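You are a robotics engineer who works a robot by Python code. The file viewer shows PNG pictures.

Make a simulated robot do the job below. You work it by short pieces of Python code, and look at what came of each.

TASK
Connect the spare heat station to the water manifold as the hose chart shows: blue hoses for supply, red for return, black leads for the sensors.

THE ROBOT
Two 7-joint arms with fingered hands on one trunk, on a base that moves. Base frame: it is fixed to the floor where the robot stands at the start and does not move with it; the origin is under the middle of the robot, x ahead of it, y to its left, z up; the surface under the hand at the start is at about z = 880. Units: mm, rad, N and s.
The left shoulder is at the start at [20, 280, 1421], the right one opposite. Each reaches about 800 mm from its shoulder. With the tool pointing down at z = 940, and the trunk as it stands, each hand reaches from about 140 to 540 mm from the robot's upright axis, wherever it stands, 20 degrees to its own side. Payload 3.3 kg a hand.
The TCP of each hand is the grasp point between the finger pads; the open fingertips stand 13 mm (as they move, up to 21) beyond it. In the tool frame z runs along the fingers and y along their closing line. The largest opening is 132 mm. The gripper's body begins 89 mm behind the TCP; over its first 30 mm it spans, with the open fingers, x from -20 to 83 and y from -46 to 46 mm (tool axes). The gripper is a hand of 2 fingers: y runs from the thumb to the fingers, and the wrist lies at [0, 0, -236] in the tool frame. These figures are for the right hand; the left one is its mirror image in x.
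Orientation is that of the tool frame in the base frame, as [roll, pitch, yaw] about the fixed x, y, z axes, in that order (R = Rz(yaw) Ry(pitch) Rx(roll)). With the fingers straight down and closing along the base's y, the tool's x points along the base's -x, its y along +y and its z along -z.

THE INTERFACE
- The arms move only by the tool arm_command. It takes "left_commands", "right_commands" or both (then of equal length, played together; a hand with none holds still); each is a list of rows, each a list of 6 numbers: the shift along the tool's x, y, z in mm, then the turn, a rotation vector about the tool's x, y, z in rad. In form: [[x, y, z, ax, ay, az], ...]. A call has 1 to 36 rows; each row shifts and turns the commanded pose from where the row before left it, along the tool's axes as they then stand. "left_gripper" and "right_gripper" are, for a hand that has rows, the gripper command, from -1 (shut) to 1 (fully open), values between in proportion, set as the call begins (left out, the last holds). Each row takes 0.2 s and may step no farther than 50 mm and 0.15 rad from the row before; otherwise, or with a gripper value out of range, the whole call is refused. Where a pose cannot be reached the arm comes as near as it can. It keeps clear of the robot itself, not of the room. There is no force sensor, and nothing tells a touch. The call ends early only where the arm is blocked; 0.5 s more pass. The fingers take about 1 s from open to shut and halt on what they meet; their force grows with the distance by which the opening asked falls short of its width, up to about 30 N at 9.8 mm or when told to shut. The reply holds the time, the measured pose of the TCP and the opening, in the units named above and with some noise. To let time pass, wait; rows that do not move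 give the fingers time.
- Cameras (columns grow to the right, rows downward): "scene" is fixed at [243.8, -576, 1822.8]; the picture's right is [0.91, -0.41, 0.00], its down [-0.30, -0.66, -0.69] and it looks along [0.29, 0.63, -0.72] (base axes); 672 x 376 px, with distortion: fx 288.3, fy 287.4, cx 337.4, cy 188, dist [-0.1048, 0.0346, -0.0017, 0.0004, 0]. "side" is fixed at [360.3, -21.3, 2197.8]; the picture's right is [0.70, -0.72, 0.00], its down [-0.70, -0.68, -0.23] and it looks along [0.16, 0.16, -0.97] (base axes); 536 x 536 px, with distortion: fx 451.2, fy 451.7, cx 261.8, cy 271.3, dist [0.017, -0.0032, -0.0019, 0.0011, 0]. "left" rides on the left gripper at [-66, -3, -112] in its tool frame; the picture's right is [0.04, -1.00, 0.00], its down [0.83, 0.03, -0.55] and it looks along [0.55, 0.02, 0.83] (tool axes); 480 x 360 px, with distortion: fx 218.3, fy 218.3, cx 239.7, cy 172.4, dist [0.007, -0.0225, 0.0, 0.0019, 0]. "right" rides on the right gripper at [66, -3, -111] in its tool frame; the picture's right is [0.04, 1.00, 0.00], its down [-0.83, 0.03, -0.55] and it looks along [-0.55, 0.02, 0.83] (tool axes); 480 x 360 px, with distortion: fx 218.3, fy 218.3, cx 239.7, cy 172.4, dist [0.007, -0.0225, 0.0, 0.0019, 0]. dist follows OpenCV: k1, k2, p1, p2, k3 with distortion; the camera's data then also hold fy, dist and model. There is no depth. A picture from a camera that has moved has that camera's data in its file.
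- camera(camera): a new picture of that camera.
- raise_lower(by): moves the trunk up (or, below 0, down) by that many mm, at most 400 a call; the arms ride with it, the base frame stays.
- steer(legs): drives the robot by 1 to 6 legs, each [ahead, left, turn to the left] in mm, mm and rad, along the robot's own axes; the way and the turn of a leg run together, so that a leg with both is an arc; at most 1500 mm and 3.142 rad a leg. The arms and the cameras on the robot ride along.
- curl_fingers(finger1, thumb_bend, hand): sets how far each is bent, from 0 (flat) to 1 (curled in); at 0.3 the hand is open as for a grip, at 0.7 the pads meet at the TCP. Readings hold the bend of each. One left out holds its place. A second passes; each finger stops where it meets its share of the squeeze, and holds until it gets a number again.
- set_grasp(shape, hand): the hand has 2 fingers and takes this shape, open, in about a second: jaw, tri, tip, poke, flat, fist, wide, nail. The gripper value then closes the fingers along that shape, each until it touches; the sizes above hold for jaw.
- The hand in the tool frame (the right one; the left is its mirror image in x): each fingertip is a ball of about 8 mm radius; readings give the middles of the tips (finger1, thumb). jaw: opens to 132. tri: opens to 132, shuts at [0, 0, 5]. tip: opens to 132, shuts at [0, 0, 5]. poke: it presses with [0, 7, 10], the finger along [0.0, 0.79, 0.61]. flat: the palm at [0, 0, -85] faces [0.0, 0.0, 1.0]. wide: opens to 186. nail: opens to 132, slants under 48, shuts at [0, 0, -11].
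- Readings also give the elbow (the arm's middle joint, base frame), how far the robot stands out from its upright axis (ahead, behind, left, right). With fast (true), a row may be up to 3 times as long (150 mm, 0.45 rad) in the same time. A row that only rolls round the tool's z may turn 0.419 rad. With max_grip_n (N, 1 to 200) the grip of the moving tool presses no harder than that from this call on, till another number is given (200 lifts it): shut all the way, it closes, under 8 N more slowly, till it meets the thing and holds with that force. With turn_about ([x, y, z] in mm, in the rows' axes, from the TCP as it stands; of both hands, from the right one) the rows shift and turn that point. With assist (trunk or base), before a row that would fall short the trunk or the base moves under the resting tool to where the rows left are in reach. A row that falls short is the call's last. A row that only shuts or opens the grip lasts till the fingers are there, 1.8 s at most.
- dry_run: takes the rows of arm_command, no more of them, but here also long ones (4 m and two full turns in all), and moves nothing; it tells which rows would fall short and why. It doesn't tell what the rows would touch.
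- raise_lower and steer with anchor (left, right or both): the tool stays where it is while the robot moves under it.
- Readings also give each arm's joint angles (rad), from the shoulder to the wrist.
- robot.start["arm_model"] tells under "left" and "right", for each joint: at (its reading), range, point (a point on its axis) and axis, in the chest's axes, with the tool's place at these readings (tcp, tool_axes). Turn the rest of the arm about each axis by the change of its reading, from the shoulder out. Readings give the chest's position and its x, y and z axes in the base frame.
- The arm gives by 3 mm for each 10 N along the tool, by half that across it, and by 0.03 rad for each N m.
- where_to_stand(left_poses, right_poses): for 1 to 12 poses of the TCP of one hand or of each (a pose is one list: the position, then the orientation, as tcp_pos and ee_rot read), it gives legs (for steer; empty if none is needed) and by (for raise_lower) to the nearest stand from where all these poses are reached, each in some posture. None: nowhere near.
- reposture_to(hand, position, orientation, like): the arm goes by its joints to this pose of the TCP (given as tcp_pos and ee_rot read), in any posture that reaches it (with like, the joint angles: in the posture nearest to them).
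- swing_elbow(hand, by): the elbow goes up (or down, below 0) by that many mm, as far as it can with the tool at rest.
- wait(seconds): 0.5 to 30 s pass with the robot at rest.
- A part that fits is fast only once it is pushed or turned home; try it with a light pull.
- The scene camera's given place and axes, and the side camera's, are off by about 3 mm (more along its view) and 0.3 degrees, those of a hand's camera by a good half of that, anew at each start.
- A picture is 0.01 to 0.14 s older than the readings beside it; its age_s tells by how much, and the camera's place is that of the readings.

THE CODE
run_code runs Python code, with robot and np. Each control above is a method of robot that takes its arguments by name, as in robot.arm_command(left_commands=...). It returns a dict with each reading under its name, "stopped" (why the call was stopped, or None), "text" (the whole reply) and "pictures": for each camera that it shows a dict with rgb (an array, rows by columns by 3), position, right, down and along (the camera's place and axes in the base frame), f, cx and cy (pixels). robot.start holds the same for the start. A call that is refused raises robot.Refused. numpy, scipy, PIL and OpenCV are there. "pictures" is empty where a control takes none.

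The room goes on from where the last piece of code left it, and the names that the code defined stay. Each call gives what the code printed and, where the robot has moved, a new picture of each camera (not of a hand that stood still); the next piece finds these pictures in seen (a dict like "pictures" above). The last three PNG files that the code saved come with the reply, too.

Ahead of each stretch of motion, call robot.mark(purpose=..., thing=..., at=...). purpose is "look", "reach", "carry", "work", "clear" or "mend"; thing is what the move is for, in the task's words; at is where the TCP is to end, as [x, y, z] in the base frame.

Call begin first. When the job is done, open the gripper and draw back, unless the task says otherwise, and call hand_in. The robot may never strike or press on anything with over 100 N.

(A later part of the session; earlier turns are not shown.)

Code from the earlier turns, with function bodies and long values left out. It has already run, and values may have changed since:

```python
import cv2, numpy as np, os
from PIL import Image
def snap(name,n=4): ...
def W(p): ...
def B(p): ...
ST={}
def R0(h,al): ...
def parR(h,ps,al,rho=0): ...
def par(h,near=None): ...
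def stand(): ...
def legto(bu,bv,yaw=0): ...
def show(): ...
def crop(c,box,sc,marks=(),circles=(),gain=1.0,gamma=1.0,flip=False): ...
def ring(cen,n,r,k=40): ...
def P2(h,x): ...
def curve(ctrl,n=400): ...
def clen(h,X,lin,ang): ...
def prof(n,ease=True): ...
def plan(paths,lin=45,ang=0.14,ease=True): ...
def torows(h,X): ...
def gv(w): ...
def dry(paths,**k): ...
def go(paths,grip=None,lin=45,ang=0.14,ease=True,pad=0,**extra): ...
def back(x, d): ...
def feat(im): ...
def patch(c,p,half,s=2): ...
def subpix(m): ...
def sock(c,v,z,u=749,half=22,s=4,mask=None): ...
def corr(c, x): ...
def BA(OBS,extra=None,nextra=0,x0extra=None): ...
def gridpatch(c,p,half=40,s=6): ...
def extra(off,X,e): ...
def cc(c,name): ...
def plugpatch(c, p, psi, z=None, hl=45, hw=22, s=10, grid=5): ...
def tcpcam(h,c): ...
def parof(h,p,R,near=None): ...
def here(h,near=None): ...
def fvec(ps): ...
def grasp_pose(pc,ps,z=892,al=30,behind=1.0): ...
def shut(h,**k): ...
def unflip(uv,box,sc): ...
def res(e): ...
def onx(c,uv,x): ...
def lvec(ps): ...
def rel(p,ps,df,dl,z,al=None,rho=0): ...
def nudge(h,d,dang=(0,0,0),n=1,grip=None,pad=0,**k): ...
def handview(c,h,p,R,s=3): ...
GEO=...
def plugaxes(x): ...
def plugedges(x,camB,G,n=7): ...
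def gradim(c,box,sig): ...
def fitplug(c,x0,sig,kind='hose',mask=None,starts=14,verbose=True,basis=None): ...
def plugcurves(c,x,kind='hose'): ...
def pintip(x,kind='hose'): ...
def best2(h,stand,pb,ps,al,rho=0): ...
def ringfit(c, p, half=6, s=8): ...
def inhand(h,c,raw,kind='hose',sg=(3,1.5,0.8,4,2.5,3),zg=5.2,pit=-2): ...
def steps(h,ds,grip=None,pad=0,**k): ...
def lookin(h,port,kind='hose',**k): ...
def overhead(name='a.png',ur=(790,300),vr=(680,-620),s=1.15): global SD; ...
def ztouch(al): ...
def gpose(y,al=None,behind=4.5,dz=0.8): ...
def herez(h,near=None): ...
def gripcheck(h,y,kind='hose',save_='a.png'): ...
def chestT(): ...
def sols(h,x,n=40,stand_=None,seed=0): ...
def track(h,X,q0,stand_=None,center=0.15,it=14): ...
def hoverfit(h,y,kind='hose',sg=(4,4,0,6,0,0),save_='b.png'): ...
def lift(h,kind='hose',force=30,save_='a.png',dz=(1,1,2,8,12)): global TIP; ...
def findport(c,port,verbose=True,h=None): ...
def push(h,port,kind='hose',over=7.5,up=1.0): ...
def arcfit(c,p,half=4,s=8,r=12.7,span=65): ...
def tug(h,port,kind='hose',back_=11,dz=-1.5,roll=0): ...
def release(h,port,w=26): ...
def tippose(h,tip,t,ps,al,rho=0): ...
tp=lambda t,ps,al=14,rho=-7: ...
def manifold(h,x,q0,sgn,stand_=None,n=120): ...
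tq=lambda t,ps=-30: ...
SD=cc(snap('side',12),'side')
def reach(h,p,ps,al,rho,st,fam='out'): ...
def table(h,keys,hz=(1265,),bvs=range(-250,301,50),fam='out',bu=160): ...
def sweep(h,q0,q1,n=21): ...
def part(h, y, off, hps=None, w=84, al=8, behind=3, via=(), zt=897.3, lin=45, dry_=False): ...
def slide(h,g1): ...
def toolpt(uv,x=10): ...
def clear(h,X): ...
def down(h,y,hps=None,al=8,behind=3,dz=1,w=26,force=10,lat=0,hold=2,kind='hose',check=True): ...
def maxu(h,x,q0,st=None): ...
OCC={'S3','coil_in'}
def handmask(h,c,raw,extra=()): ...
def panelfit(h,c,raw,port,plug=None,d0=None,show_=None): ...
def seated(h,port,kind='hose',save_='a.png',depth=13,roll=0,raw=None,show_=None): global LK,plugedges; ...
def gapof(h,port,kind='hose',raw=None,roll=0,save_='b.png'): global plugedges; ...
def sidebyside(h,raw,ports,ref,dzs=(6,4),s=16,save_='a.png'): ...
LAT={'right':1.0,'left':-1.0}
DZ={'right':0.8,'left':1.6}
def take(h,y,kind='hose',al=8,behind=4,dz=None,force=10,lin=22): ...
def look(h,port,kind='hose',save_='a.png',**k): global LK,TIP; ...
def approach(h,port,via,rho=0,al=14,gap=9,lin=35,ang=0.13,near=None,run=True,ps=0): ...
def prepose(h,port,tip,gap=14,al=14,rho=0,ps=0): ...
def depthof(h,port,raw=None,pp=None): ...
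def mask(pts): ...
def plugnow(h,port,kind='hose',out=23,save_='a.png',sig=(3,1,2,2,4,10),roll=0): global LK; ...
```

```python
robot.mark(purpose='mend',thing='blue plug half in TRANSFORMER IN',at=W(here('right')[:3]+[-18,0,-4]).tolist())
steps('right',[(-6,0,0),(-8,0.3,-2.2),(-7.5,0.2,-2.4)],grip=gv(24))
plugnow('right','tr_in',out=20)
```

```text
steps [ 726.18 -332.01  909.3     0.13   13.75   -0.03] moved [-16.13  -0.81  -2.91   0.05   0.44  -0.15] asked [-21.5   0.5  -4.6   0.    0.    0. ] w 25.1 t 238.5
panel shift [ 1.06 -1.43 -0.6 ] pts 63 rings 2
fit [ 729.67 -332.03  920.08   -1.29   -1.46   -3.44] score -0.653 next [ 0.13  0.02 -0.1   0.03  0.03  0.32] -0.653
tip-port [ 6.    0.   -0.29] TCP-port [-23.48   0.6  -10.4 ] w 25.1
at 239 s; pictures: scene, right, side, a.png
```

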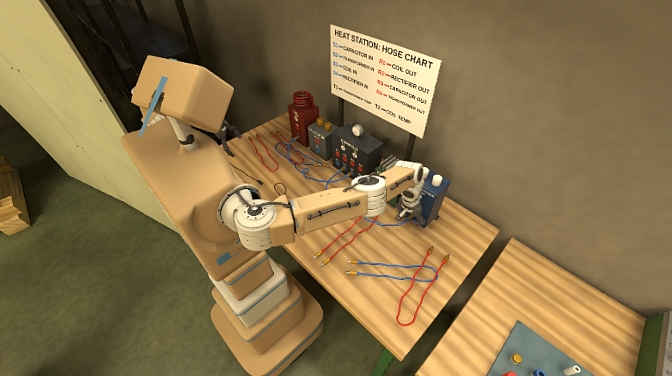

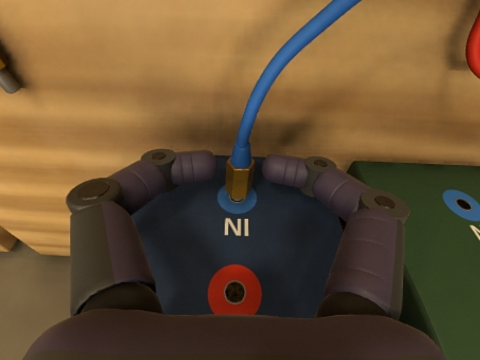

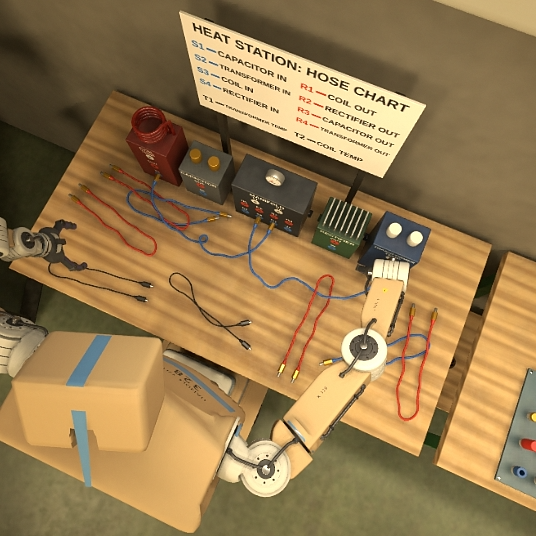

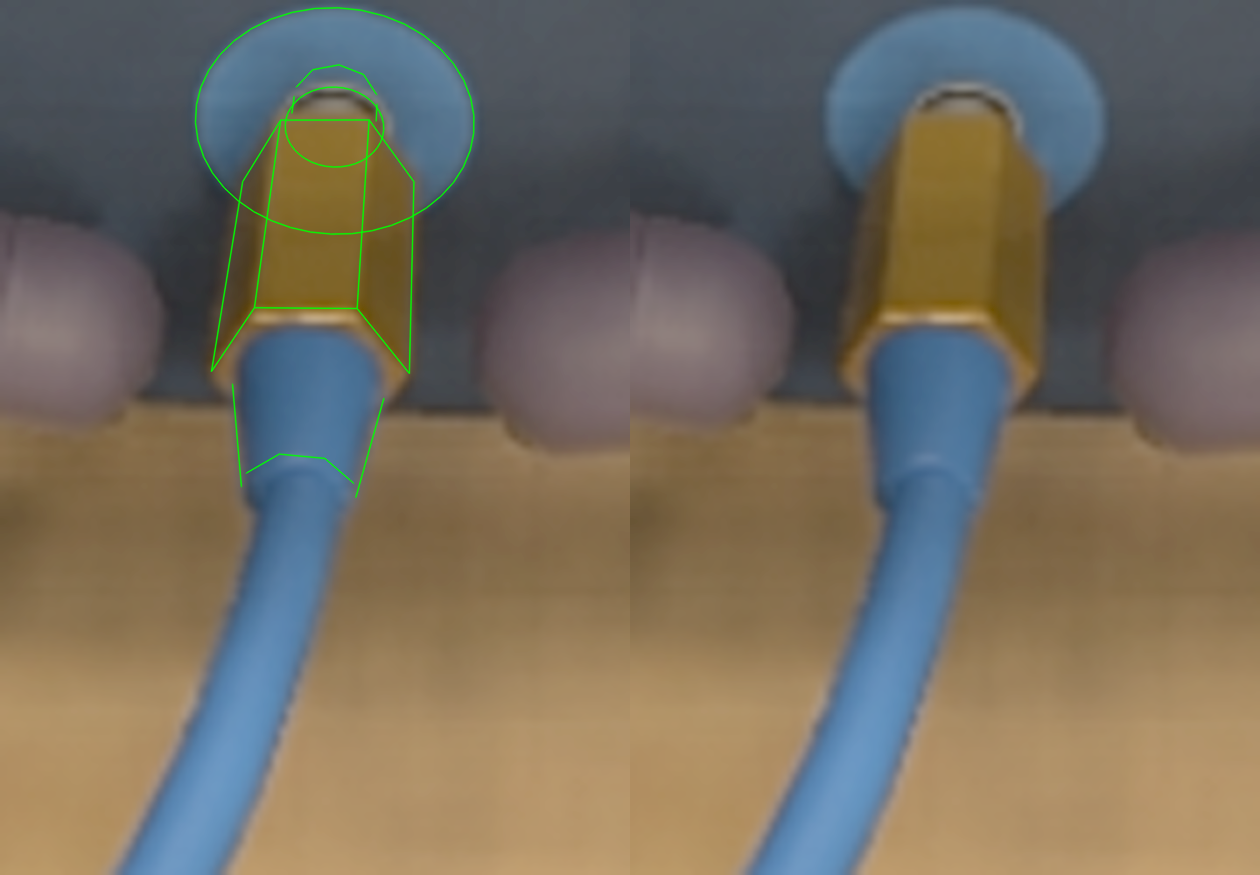

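```python
shut('right',max_grip_n=30)
steps('right',[(3,0,0)]*5+[(1.5,0,0)])
print(ST['chest position']);plugnow('right','tr_in',out=14);depthof('right','tr_in',pp=LK['pp'])
```

```text
shut w 10.0 [[-0.3, 12.7, -10.4], [-0.6, -11.6, -14.5]] t 240.2
steps [ 735.72 -332.7   907.16    0.02   13.34    0.05] moved [ 9.96 -0.39 -1.95 -0.08 -0.35  0.04] asked [16.5  0.   0.   0.   0.   0. ] w 11.2 t 241.7
[126.9, 116.4, 1279.2]
panel shift [-0.36 -1.09 -0.32] pts 53 rings 2
fit [ 736.18 -332.33  919.92   -0.23    1.04   17.49] score -0.571 next [  0.8    0.06  -0.55   0.     0.52 -10.73] -0.569
tip-port [13.94 -0.16  0.42] TCP-port [-12.52  -0.43 -12.82] w 11.2
tr_in cone starts 23.9 mm from the panel [23.8 23.8 24. ]
at 242 s; pictures: scene, right, side, a.png
```

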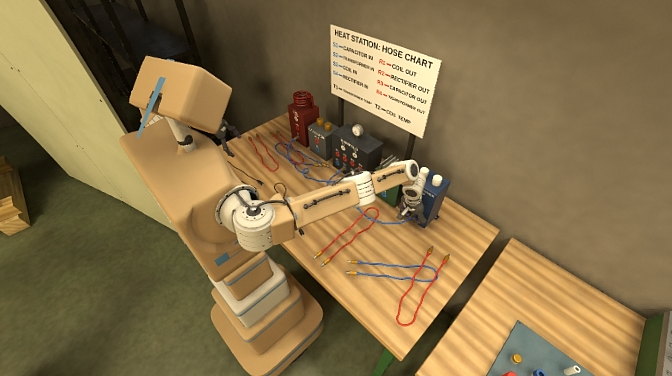

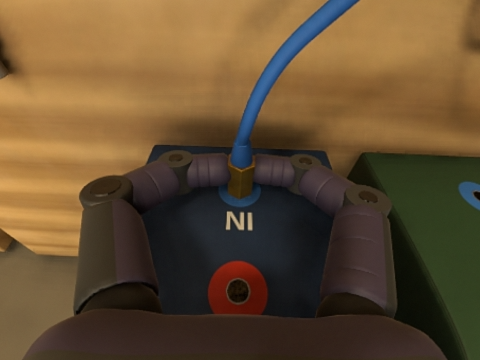

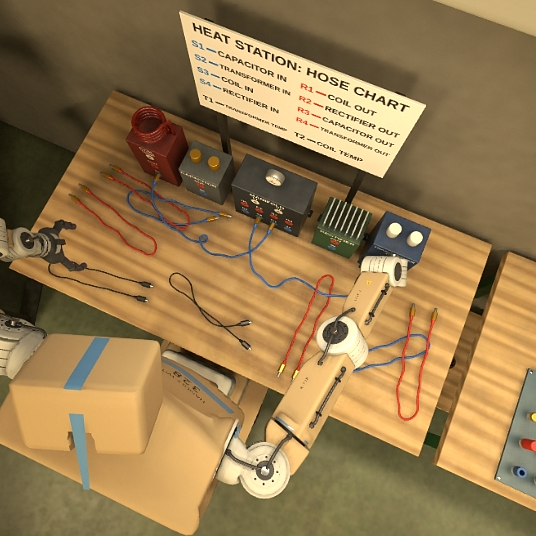

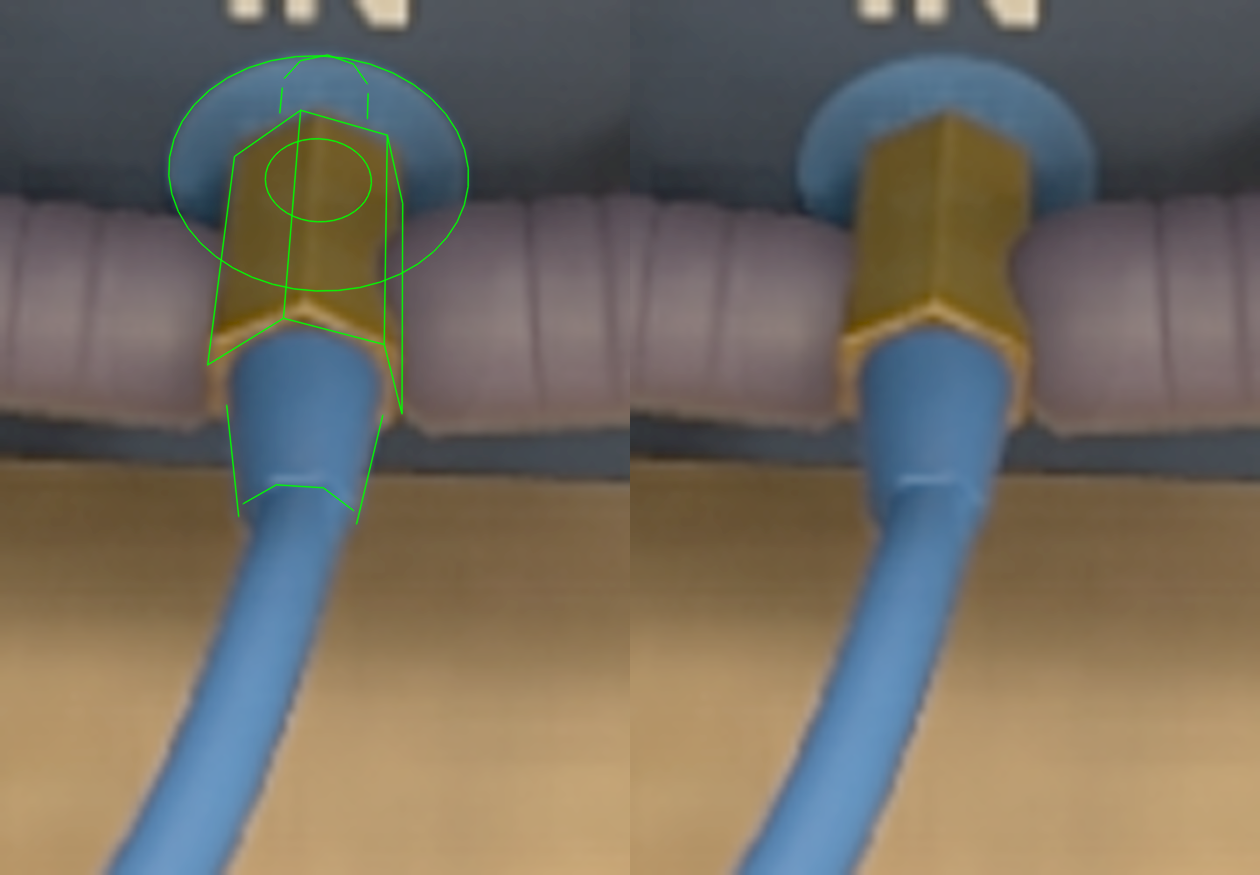

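```python
OCC.add('tr_in')
robot.mark(purpose='work',thing='light pull on the plug in TRANSFORMER IN',at=W(here('right')[:3]-[4,0,0]).tolist())
steps('right',[(-3.7,0,0)]*3,max_grip_n=5)
raw=snap('right',6);depthof('right','tr_in',raw)
robot.mark(purpose='clear',thing='plug in TRANSFORMER IN',at=W(here('right')[:3]+[-26,0,22]).tolist())
steps('right',[(0,0,0),(-4,0,7),(-10,0,9),(-10,0,6)],grip=gv(26))
rawT=snap('right',8);depthof('right','tr_in',rawT);sidebyside('right',rawT,['tr_in'],'tr_in')
overhead('b.png',(790,300),(250,-620),1.6)
```

```text
steps [ 733.57 -329.7   907.7     0.19   13.88    0.01] moved [-2.16  3.01  0.54  0.17  0.53 -0.04] asked [-11.1   0.    0.    0.    0.    0. ] w 10.3 t 242.8
panel shift [ 0.48  0.79 -1.33] pts 56 rings 2
tr_in cone starts 24.9 mm from the panel [24.9 24.9 25. ]
steps [ 705.18 -333.04  930.54    0.08   13.85   -0.14] moved [-28.38  -3.34  22.84  -0.11  -0.03  -0.14] asked [-24.   0.  22.   0.   0.   0.] w 25.5 t 244.9
panel shift [ 0.39 -0.74 -0.87] pts 81 rings 2
tr_in cone starts 24.4 mm from the panel [24.3 24.4 24.4]
panel shift [ 0.39 -0.74 -0.87] pts 81 rings 2
at 245 s; pictures: scene, right, side, a.png, b.png
```

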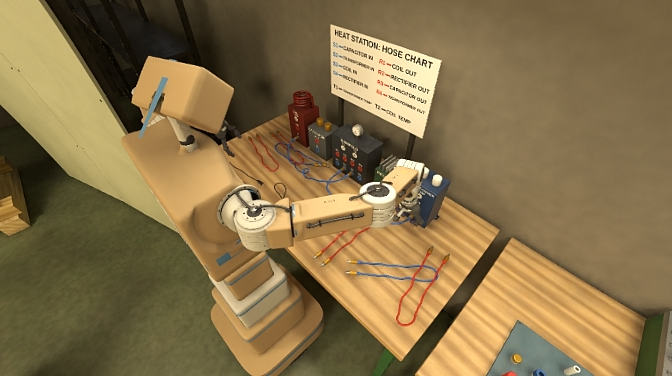

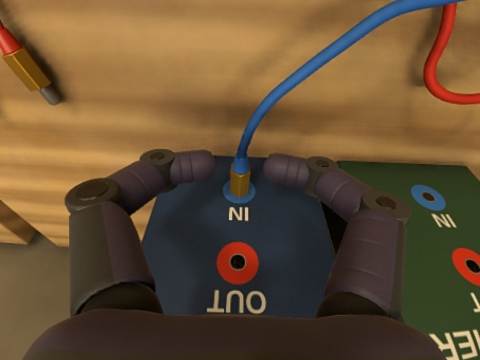

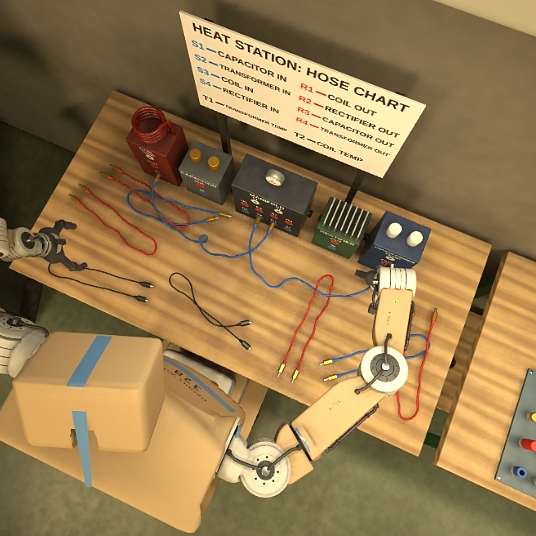

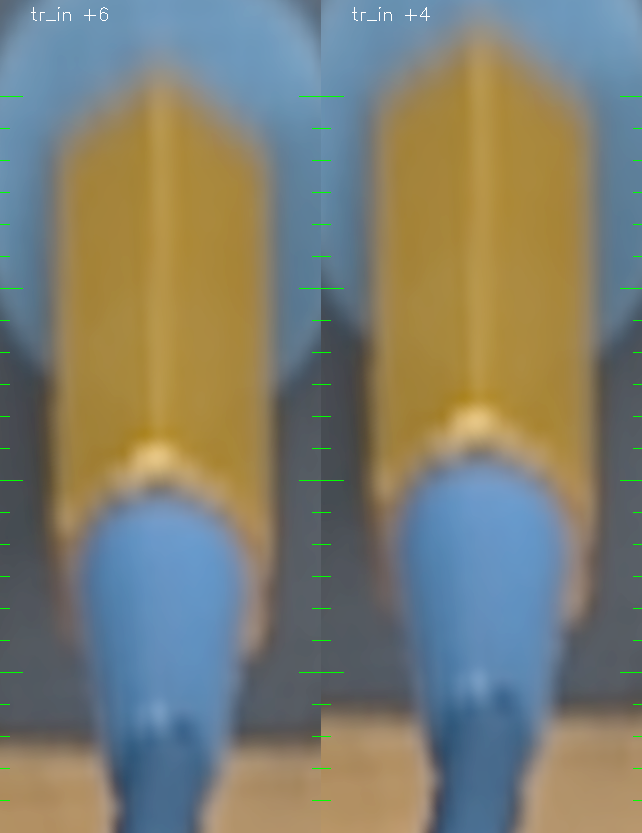

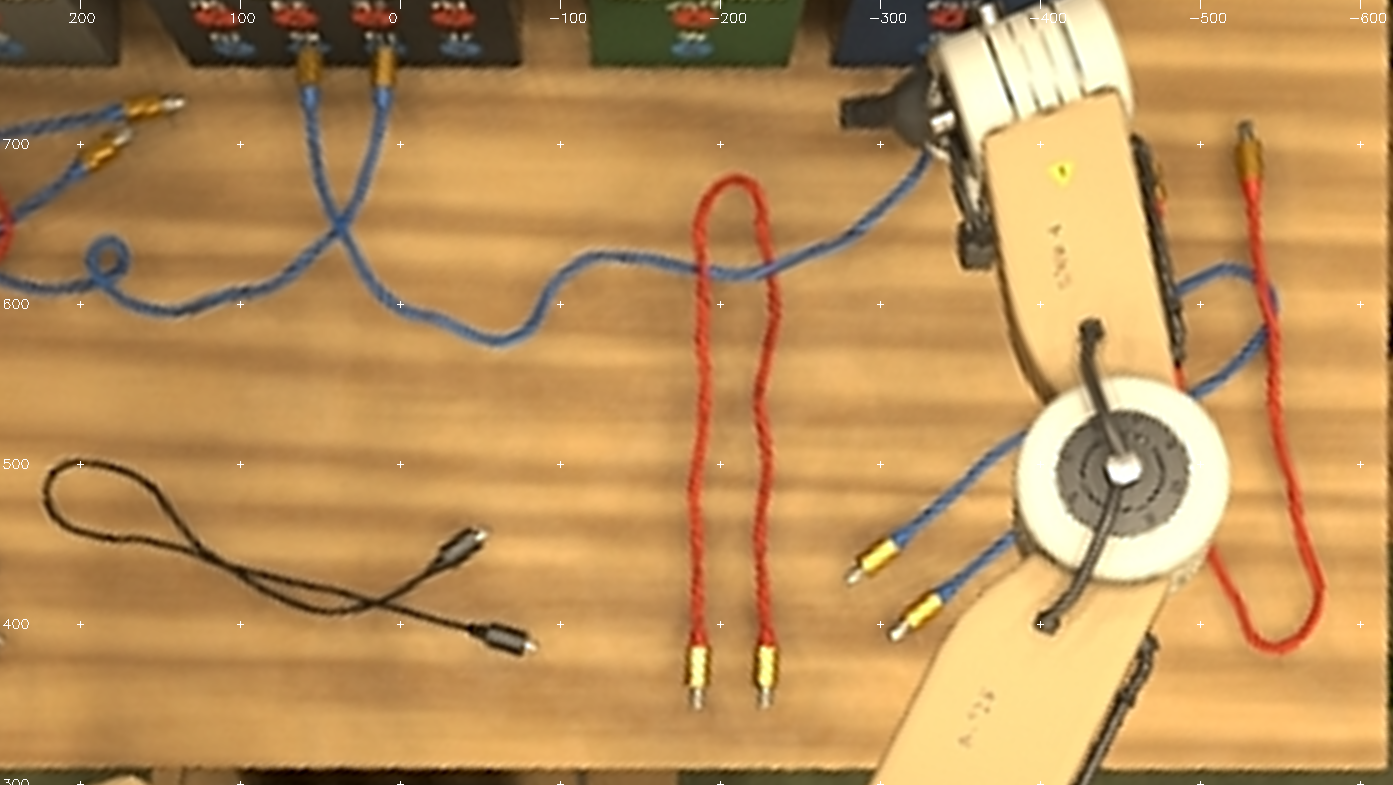

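```python
THING='blue hose S4 - RECTIFIER IN'
yA=fitplug(SD,[441,-298,887,128,0,0],(2,2,0,3,0,0));yB=fitplug(SD,[406,-325,887,128,0,0],(2,2,0,3,0,0))
sep=(yB[:3]-yA[:3])@lvec(yA[3]);print('sep',sep,(yB[:3]-yA[:3])@fvec(yA[3]))
x0=here('right');via=[x0+[-35,0,35,10,-2,0]]
part('right',yA,-(50-sep/2),via=via,behind=4,dry_=True)
g1=part('right',yA,-(50-sep/2),via=via,behind=4)
c=cc(snap('right',4),'right');yA=fitplug(c,yA,(3,3,0,4,0,15))
Image.fromarray(crop(c,(60,40,420,290),3,[],plugcurves(c,yA),gamma=0.65,flip=True)).save('a.png')
```

```text
fit [ 442.56 -297.92  887.    126.83    0.      0.  ] score -0.785 next [ 0.06 -0.07  0.    0.    0.    0.  ] -0.784
fit [ 408.47 -326.6   887.    130.22    0.      0.  ] score -0.812 next [ 0.01 -0.    0.   -0.03  0.    0.  ] -0.812
sep 44.47261748769672 -2.525673151881232
18 rows: every row is in reach
right fingertips at the last pose, as now bent (base frame): [[528.0, -124.0, 907.0], [551.0, -89.0, 907.0]]
right 18 rows -> [ 465.   -285.81  894.4   126.8     8.25    0.09] err [-2.59 -0.77 -2.9  -0.04  0.25  0.09] w 83.9 q [ 1.63  1.01 -2.    1.92 -1.16  0.04 -1.33]
fit [ 444.15 -298.48  887.    129.29    0.     -1.52] score -0.666 next [-0.01  0.    0.   -0.03  0.    0.26] -0.666
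at 249 s; pictures: scene, right, side, a.png
```

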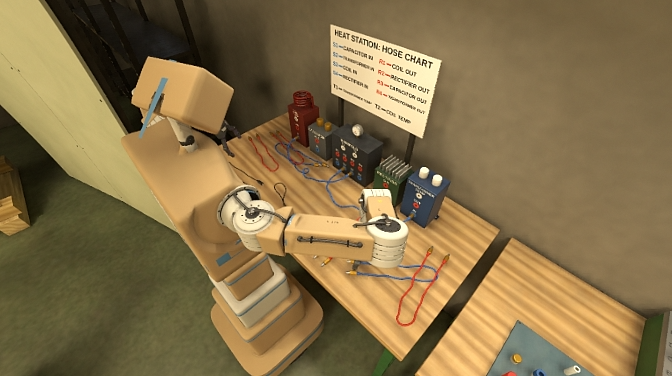

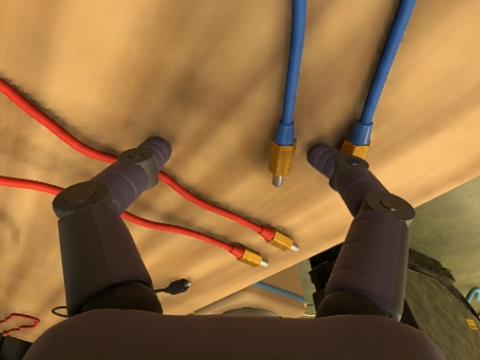

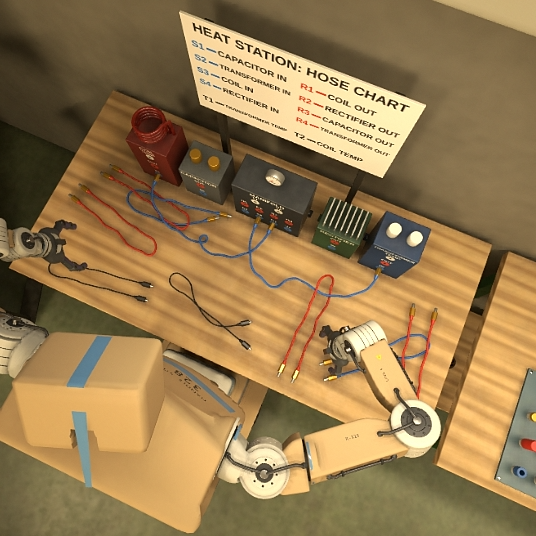

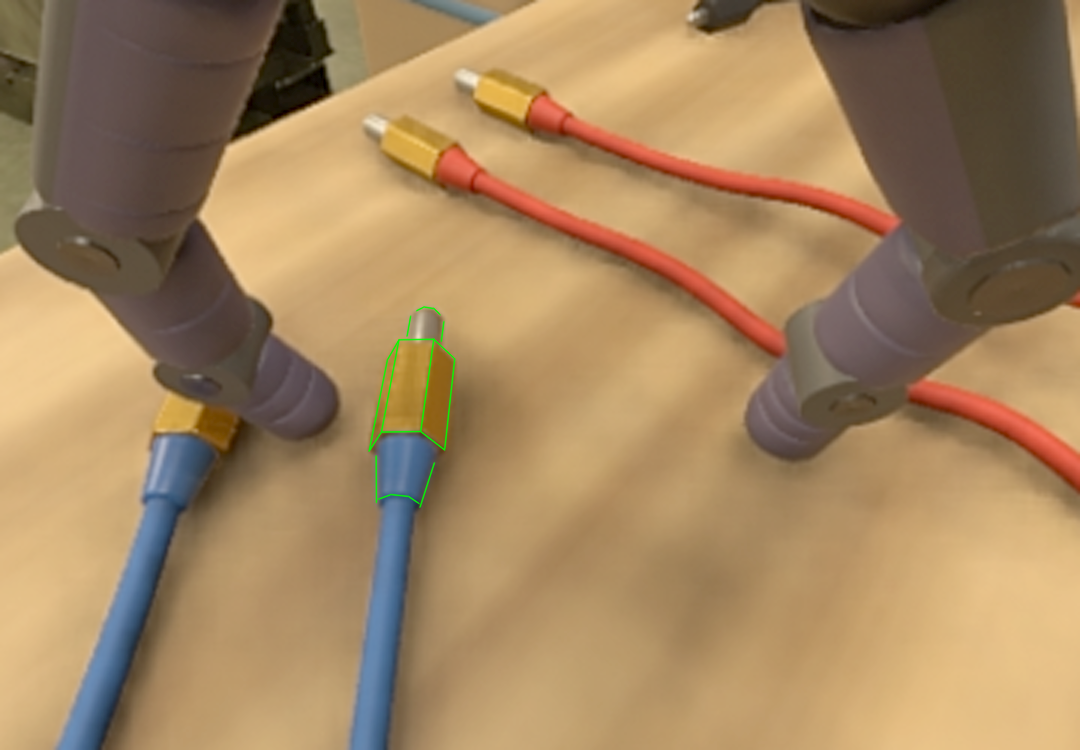

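```python
def center(h,y,hps=None,al=8,behind=4,zt=897,extra=0):
    hps=y[3] if hps is None else hps;a=np.radians(al)
    g=rel(y[:2],hps,-5*np.sin(a)-behind,LAT[h]+extra,zt,al);go({h:[herez(h,hps),g]},lin=14)
yA[3]=128
center('right',yA)
down('right',yA,behind=4,dz=DZ['right'],lat=LAT['right'],check=False)
robot.mark(purpose='carry',thing=THING,at=W([710,-182,912]).tolist())
lift('right')
```

```text
right 2 rows -> [ 449.   -303.06  897.5   127.93    8.19    0.03] err [ 2.74 -0.27  0.5  -0.07  0.19  0.03] w 84.0 q [ 1.69  1.08 -2.06  1.98 -1.16  0.04 -1.37]
down [ 446.76 -300.76  879.19  128.3     8.     -0.13] err [ 1.97  0.17  1.37  0.3   0.   -0.13] [[-0.3, 18.5, -12.7], [-0.8, -23.6, -11.3]]
shut w 11.7 [[-0.5, 11.4, -12.1], [0.3, -15.1, -12.3]] t 253.5
steps [ 445.96 -301.59  902.63  128.27    7.9    -0.19] moved [-0.84 -0.75 22.39 -0.01 -0.08 -0.05] asked [ 0.  0. 24.  0.  0.  0.] w 6.4 t 254.9
fit [ 445.29 -297.66  909.28  127.96    4.71   -4.73] score -0.716 next [ 0.16 -0.26  0.12 -0.09  0.5   0.39] -0.716
 in hand (fwd,left,up) [ 4.38 -1.93  6.1 ] yaw/pitch/roll [-0.32 -3.2  -4.59] tip [30.34 -2.08  4.65]
[[-0.2, 10.6, -10.9], [-0.3, -14.6, -12.4]]
at 255 s; pictures: scene, right, side, a.png
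```

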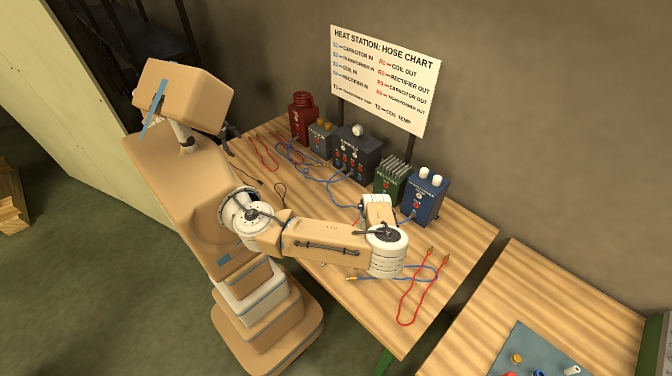

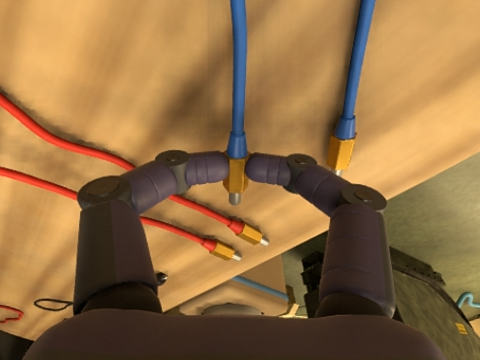

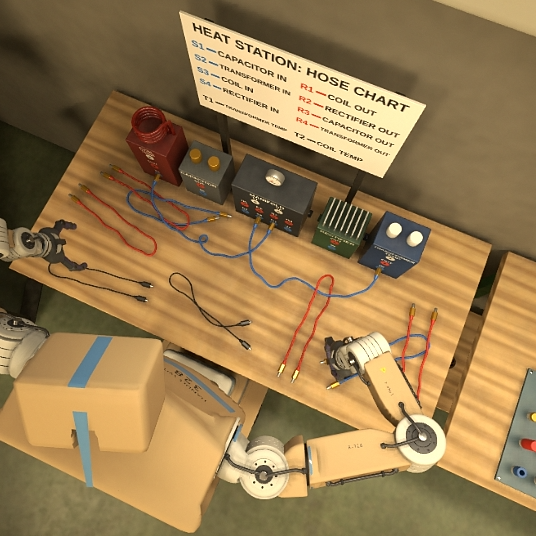

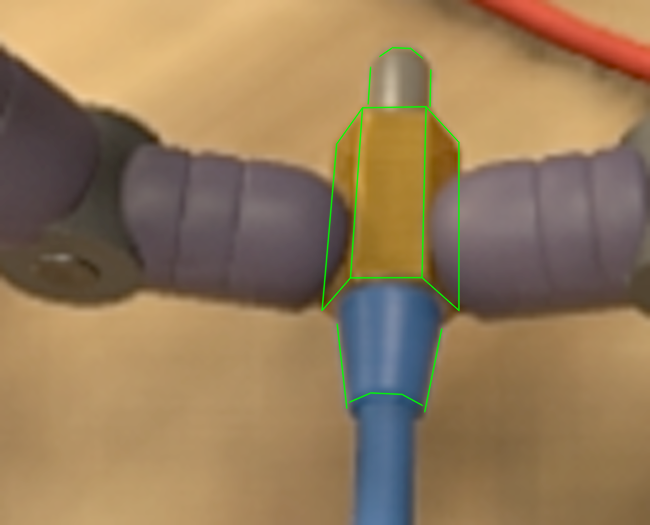

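```python
if approach('right','rect_in',[[440,-262,935,105,9,0],[520,-185,945,40,12,0],[640,-180,938,3,13,0]],near=128,al=13,gap=6): d=look('right','rect_in')
```

```text
20 rows; clearance 22; every row is in reach
right 20 rows -> [ 714.24 -178.85  905.4     0.35   13.06    0.09] err [ 0.91  0.97 -1.32  0.35  0.06  0.09] w 6.3 q [ 1.53  0.25 -1.89  0.87 -1.09  0.04  0.66]
fit [ 716.98 -179.56  914.33    0.42   12.14   -2.3 ] score -0.706 next [ 0.07  0.02 -0.08 -0.09  0.21  0.25] -0.705
 in hand (fwd,left,up) [ 3.47 -2.05  7.31] yaw/pitch/roll [ 0.23 -1.05 -2.32] tip [29.47 -1.95  6.83]
panel shift [ 0.87  0.47 -0.73] pts 61 rings 2
tip->port [ 7.07 -1.87 -0.22] plug yaw/pitch [ 0.42 12.14]
at 260 s; pictures: scene, right, side, a.png
```

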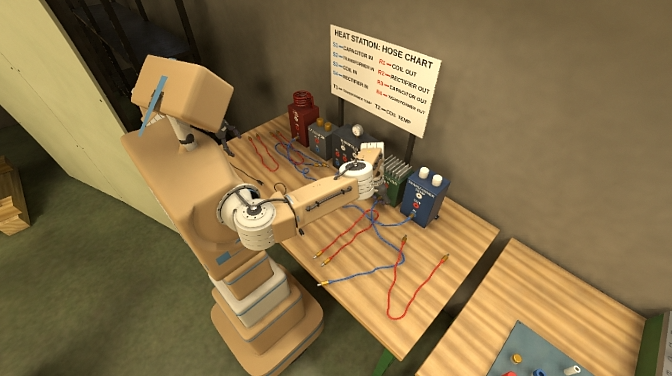

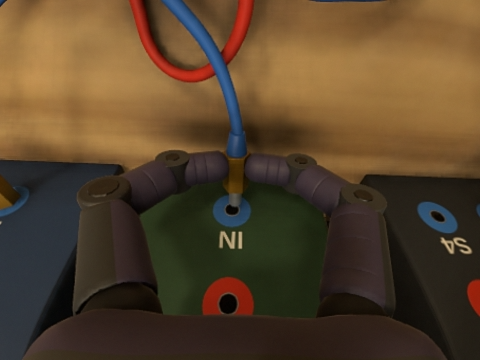

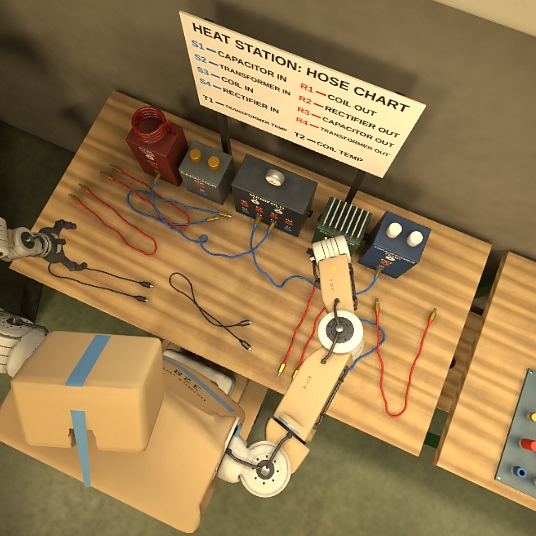

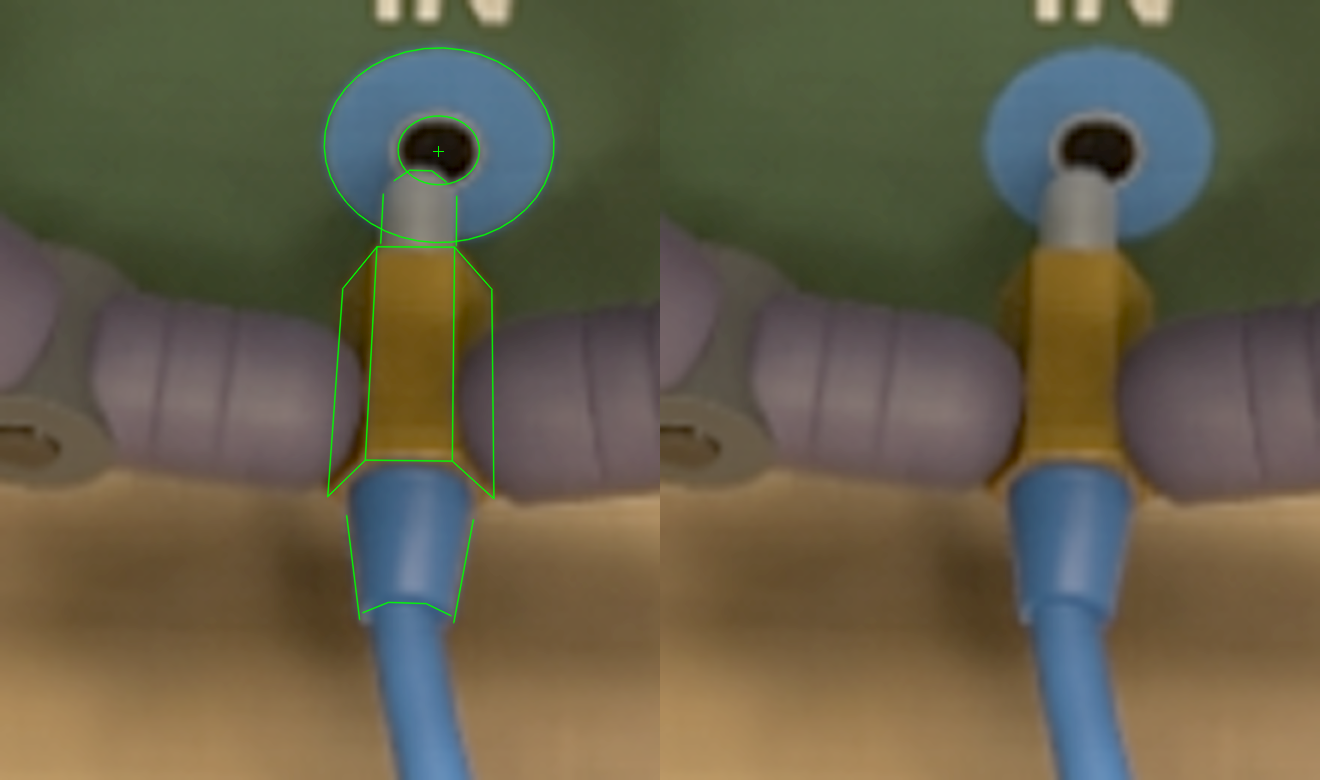

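```python
def enter(h,port,kind='hose',depth=2.6,up=0.4):
    y,pp,d=LK['y'],LK['pp'],LK['d'];rise=pp[2]-y[2]+up;lat=pp[1]-y[1];f=max(d[0]-1.5,0)
    robot.mark(purpose='work',thing='push the plug into '+port,at=W(here(h)[:3]+[d[0]+GEO[kind]['Lp'],lat,rise]).tolist())
    z0=d[2]-0.3;ds=[(f*.7,d[1]*.85,z0*.85),(f*.3,d[1]*.15,z0*.15),(d[0]-f+depth*.5,0,0),(depth*.5,0,0.3)]+[(.35,(lat-d[1])/2,(rise-z0-.3)/2)]*2
    steps(h,ds,max_grip_n=30)
    return plugnow(h,port,kind,out=GEO[kind]['Lb']/2+GEO[kind]['Lp']-3,roll=y[5],sig=(2,1,1.5,2,3,6))
def drive(h,port,kind='hose',over=8,dz=0,dy=0):
    y,d=LK['y'],LK['d'];tot=d[0]+GEO[kind]['Lp']+over;n=int(np.ceil(tot/3.3))
    steps(h,[(tot/n,dy,dz)]+[(tot/n,0,0)]*(n-1),max_grip_n=30)
    plugnow(h,port,kind,out=13.5,roll=y[5],sig=(2.5,.6,.6,1.5,1.5,14))
    if kind=='hose': return depthof(h,port,pp=LK['pp'])
enter('right','rect_in')
```

```text
steps [ 722.   -178.26  909.9    -0.08   12.73   -0.  ] moved [ 6.74 -0.75  3.47 -0.28 -0.46 -0.08] asked [10.37 -1.69  5.64  0.    0.    0.  ] w 5.8 t 261.1
panel shift [-0.08  1.01 -0.96] pts 61 rings 2
fit [ 723.39 -180.63  917.37   -0.66    4.3    -1.44] score -0.679 next [-0.12  0.01  0.11 -0.01 -0.09  0.03] -0.679
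tip-port [ 0.79 -0.23 -0.02] TCP-port [-26.52   2.44  -9.45] w 5.8
at 261 s; pictures: scene, right, side, a.png
```

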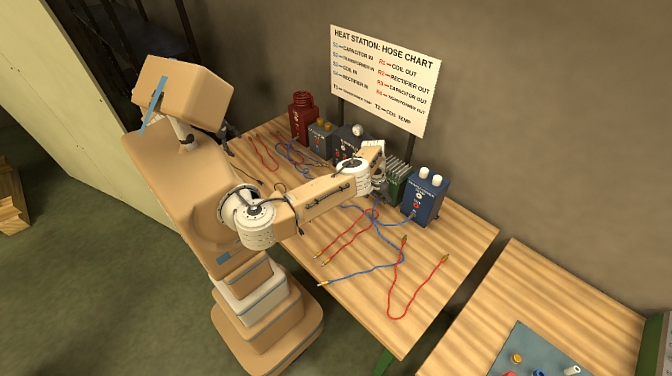

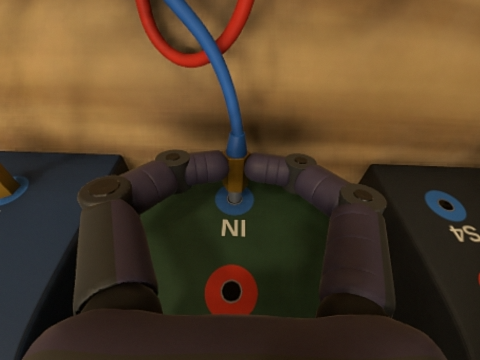

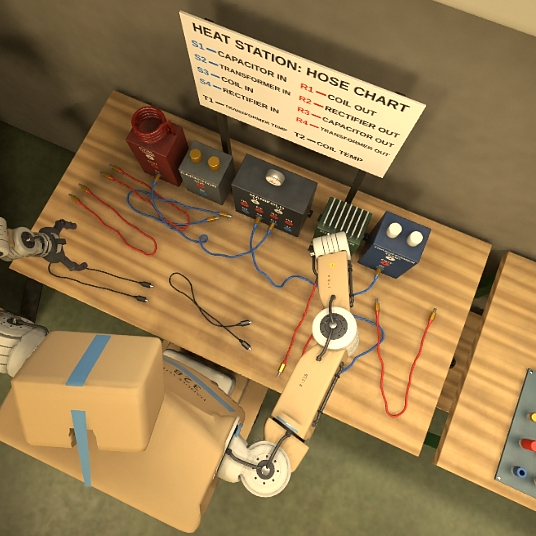

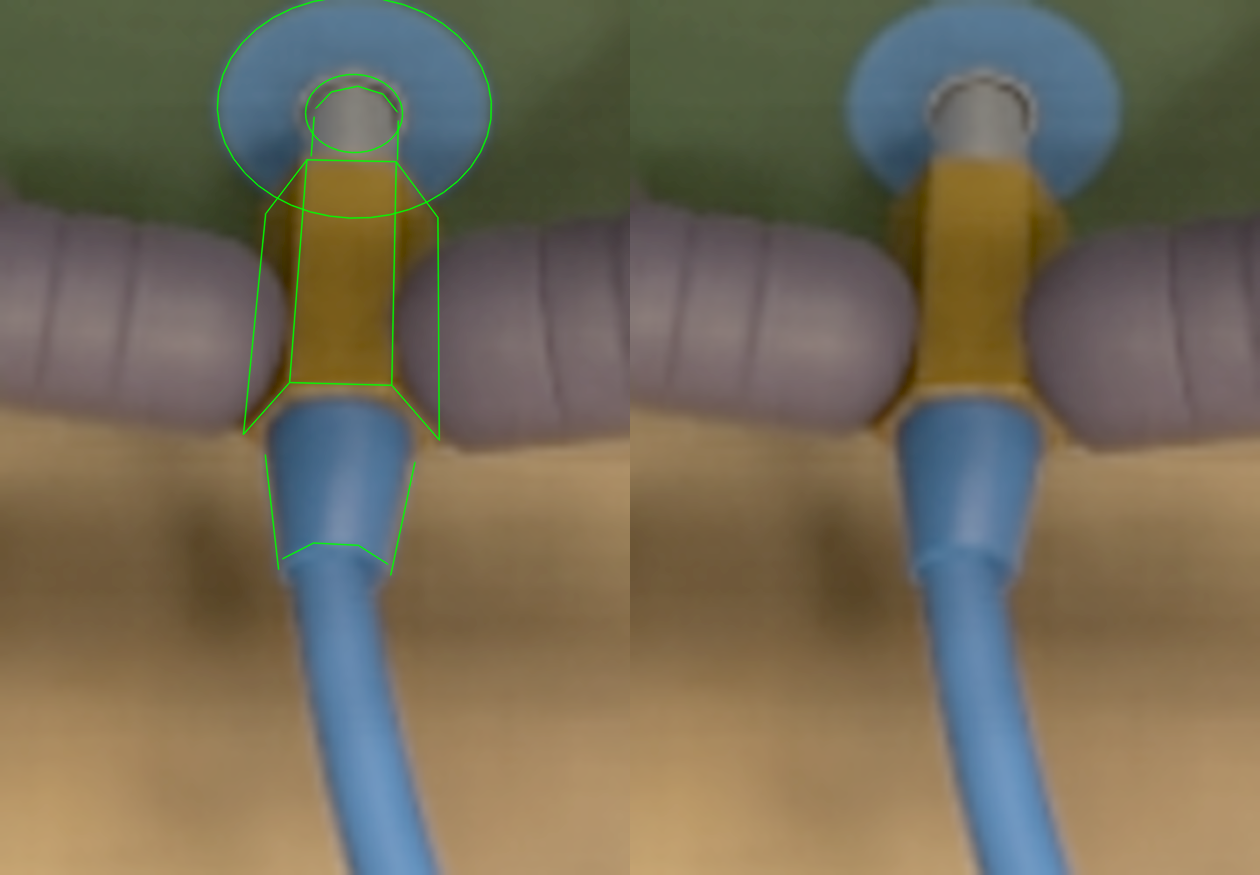

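```python
steps('right',[(-.6,-.2,1.0,0,-1.8,0),(-.6,-.2,1.0,0,-1.8,0)])
plugnow('right','rect_in',out=24,sig=(2,1,1.5,2,3,6))
```

```text
steps [ 722.64 -179.94  912.87    0.05    9.25   -0.01] moved [ 0.64 -1.68  2.97  0.13 -3.48 -0.01] asked [-1.2 -0.4  2.   0.  -3.6  0. ] w 5.4 t 262.0
panel shift [ 0.83 -0.41 -0.86] pts 65 rings 2
fit [ 725.9  -182.22  918.54   -0.58    1.96   -1.13] score -0.680 next [ 0.03  0.01 -0.06  0.03 -0.05  0.28] -0.680
tip-port [ 2.45 -0.36 -0.02] TCP-port [-26.78   2.18  -6.58] w 5.4
at 262 s; pictures: scene, right, side, a.png
```

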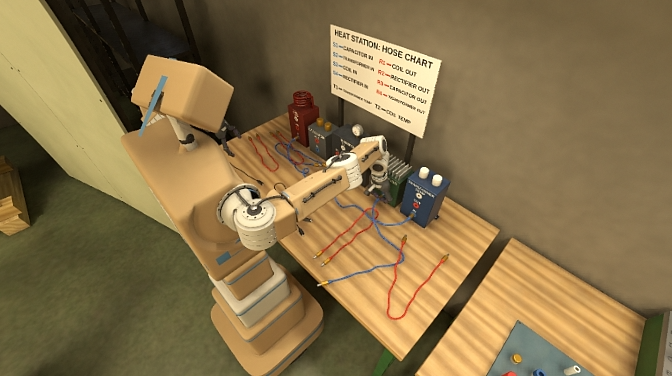

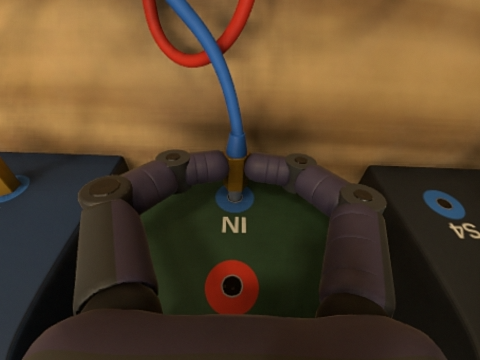

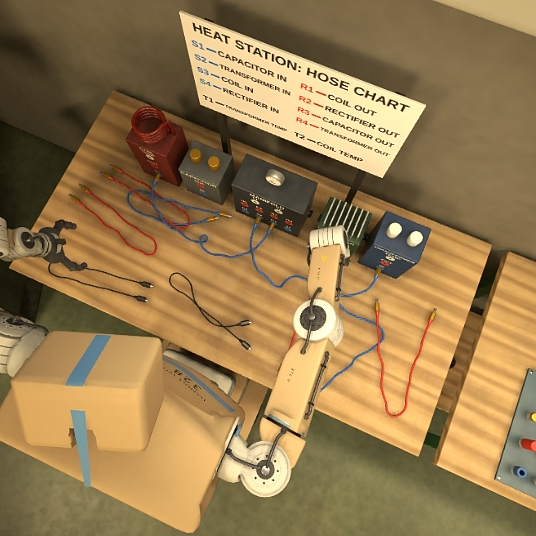

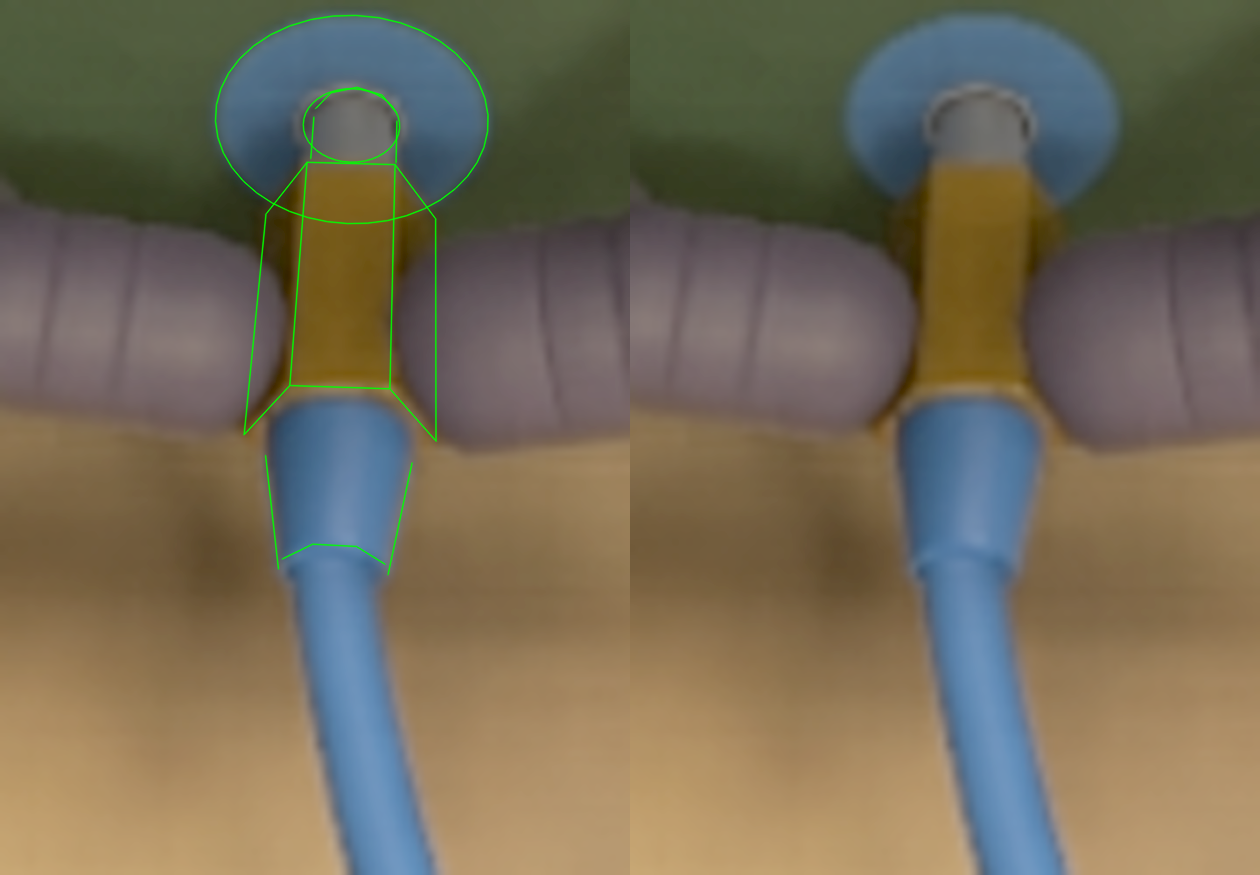

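```python
def dsteps(h,ds):
    x=here(h);X=[x]
    for d in ds: X.append(X[-1]+np.r_[d,[0]*(6-len(d))])
    t=robot.dry_run(**{h+'_commands':torows(h,np.array(X))})['text'].split('\n')[0];print(t);return 'every row' in t
print(np.array(ST['right_joint angles']))
if dsteps('right',[(3,0,0)]*6): drive('right','rect_in',over=6,dz=0.4)
```

```text
[ 1.52  0.07 -2.02  0.48 -1.14  0.3   0.53]
every row is in reach
steps [ 734.26 -178.88  912.92   -0.1     8.94    0.03] moved [11.62  1.06  0.05 -0.14 -0.31  0.04] asked [17.55  0.    0.4   0.    0.    0.  ] w 5.5 t 263.6
panel shift [ 1.06  0.35 -2.09] pts 60 rings 2
fit [ 737.35 -181.18  917.43   -0.63    0.46    1.22] score -0.622 next [-0.03 -0.01  0.03 -0.04 -0.06 -0.03] -0.622
tip-port [13.69 -0.1  -0.58] TCP-port [-15.4    2.49  -5.29] w 5.5
rect_in cone starts 25.3 mm from the panel [25.2 25.3 25.4]
at 264 s; pictures: scene, right, side, a.png
```

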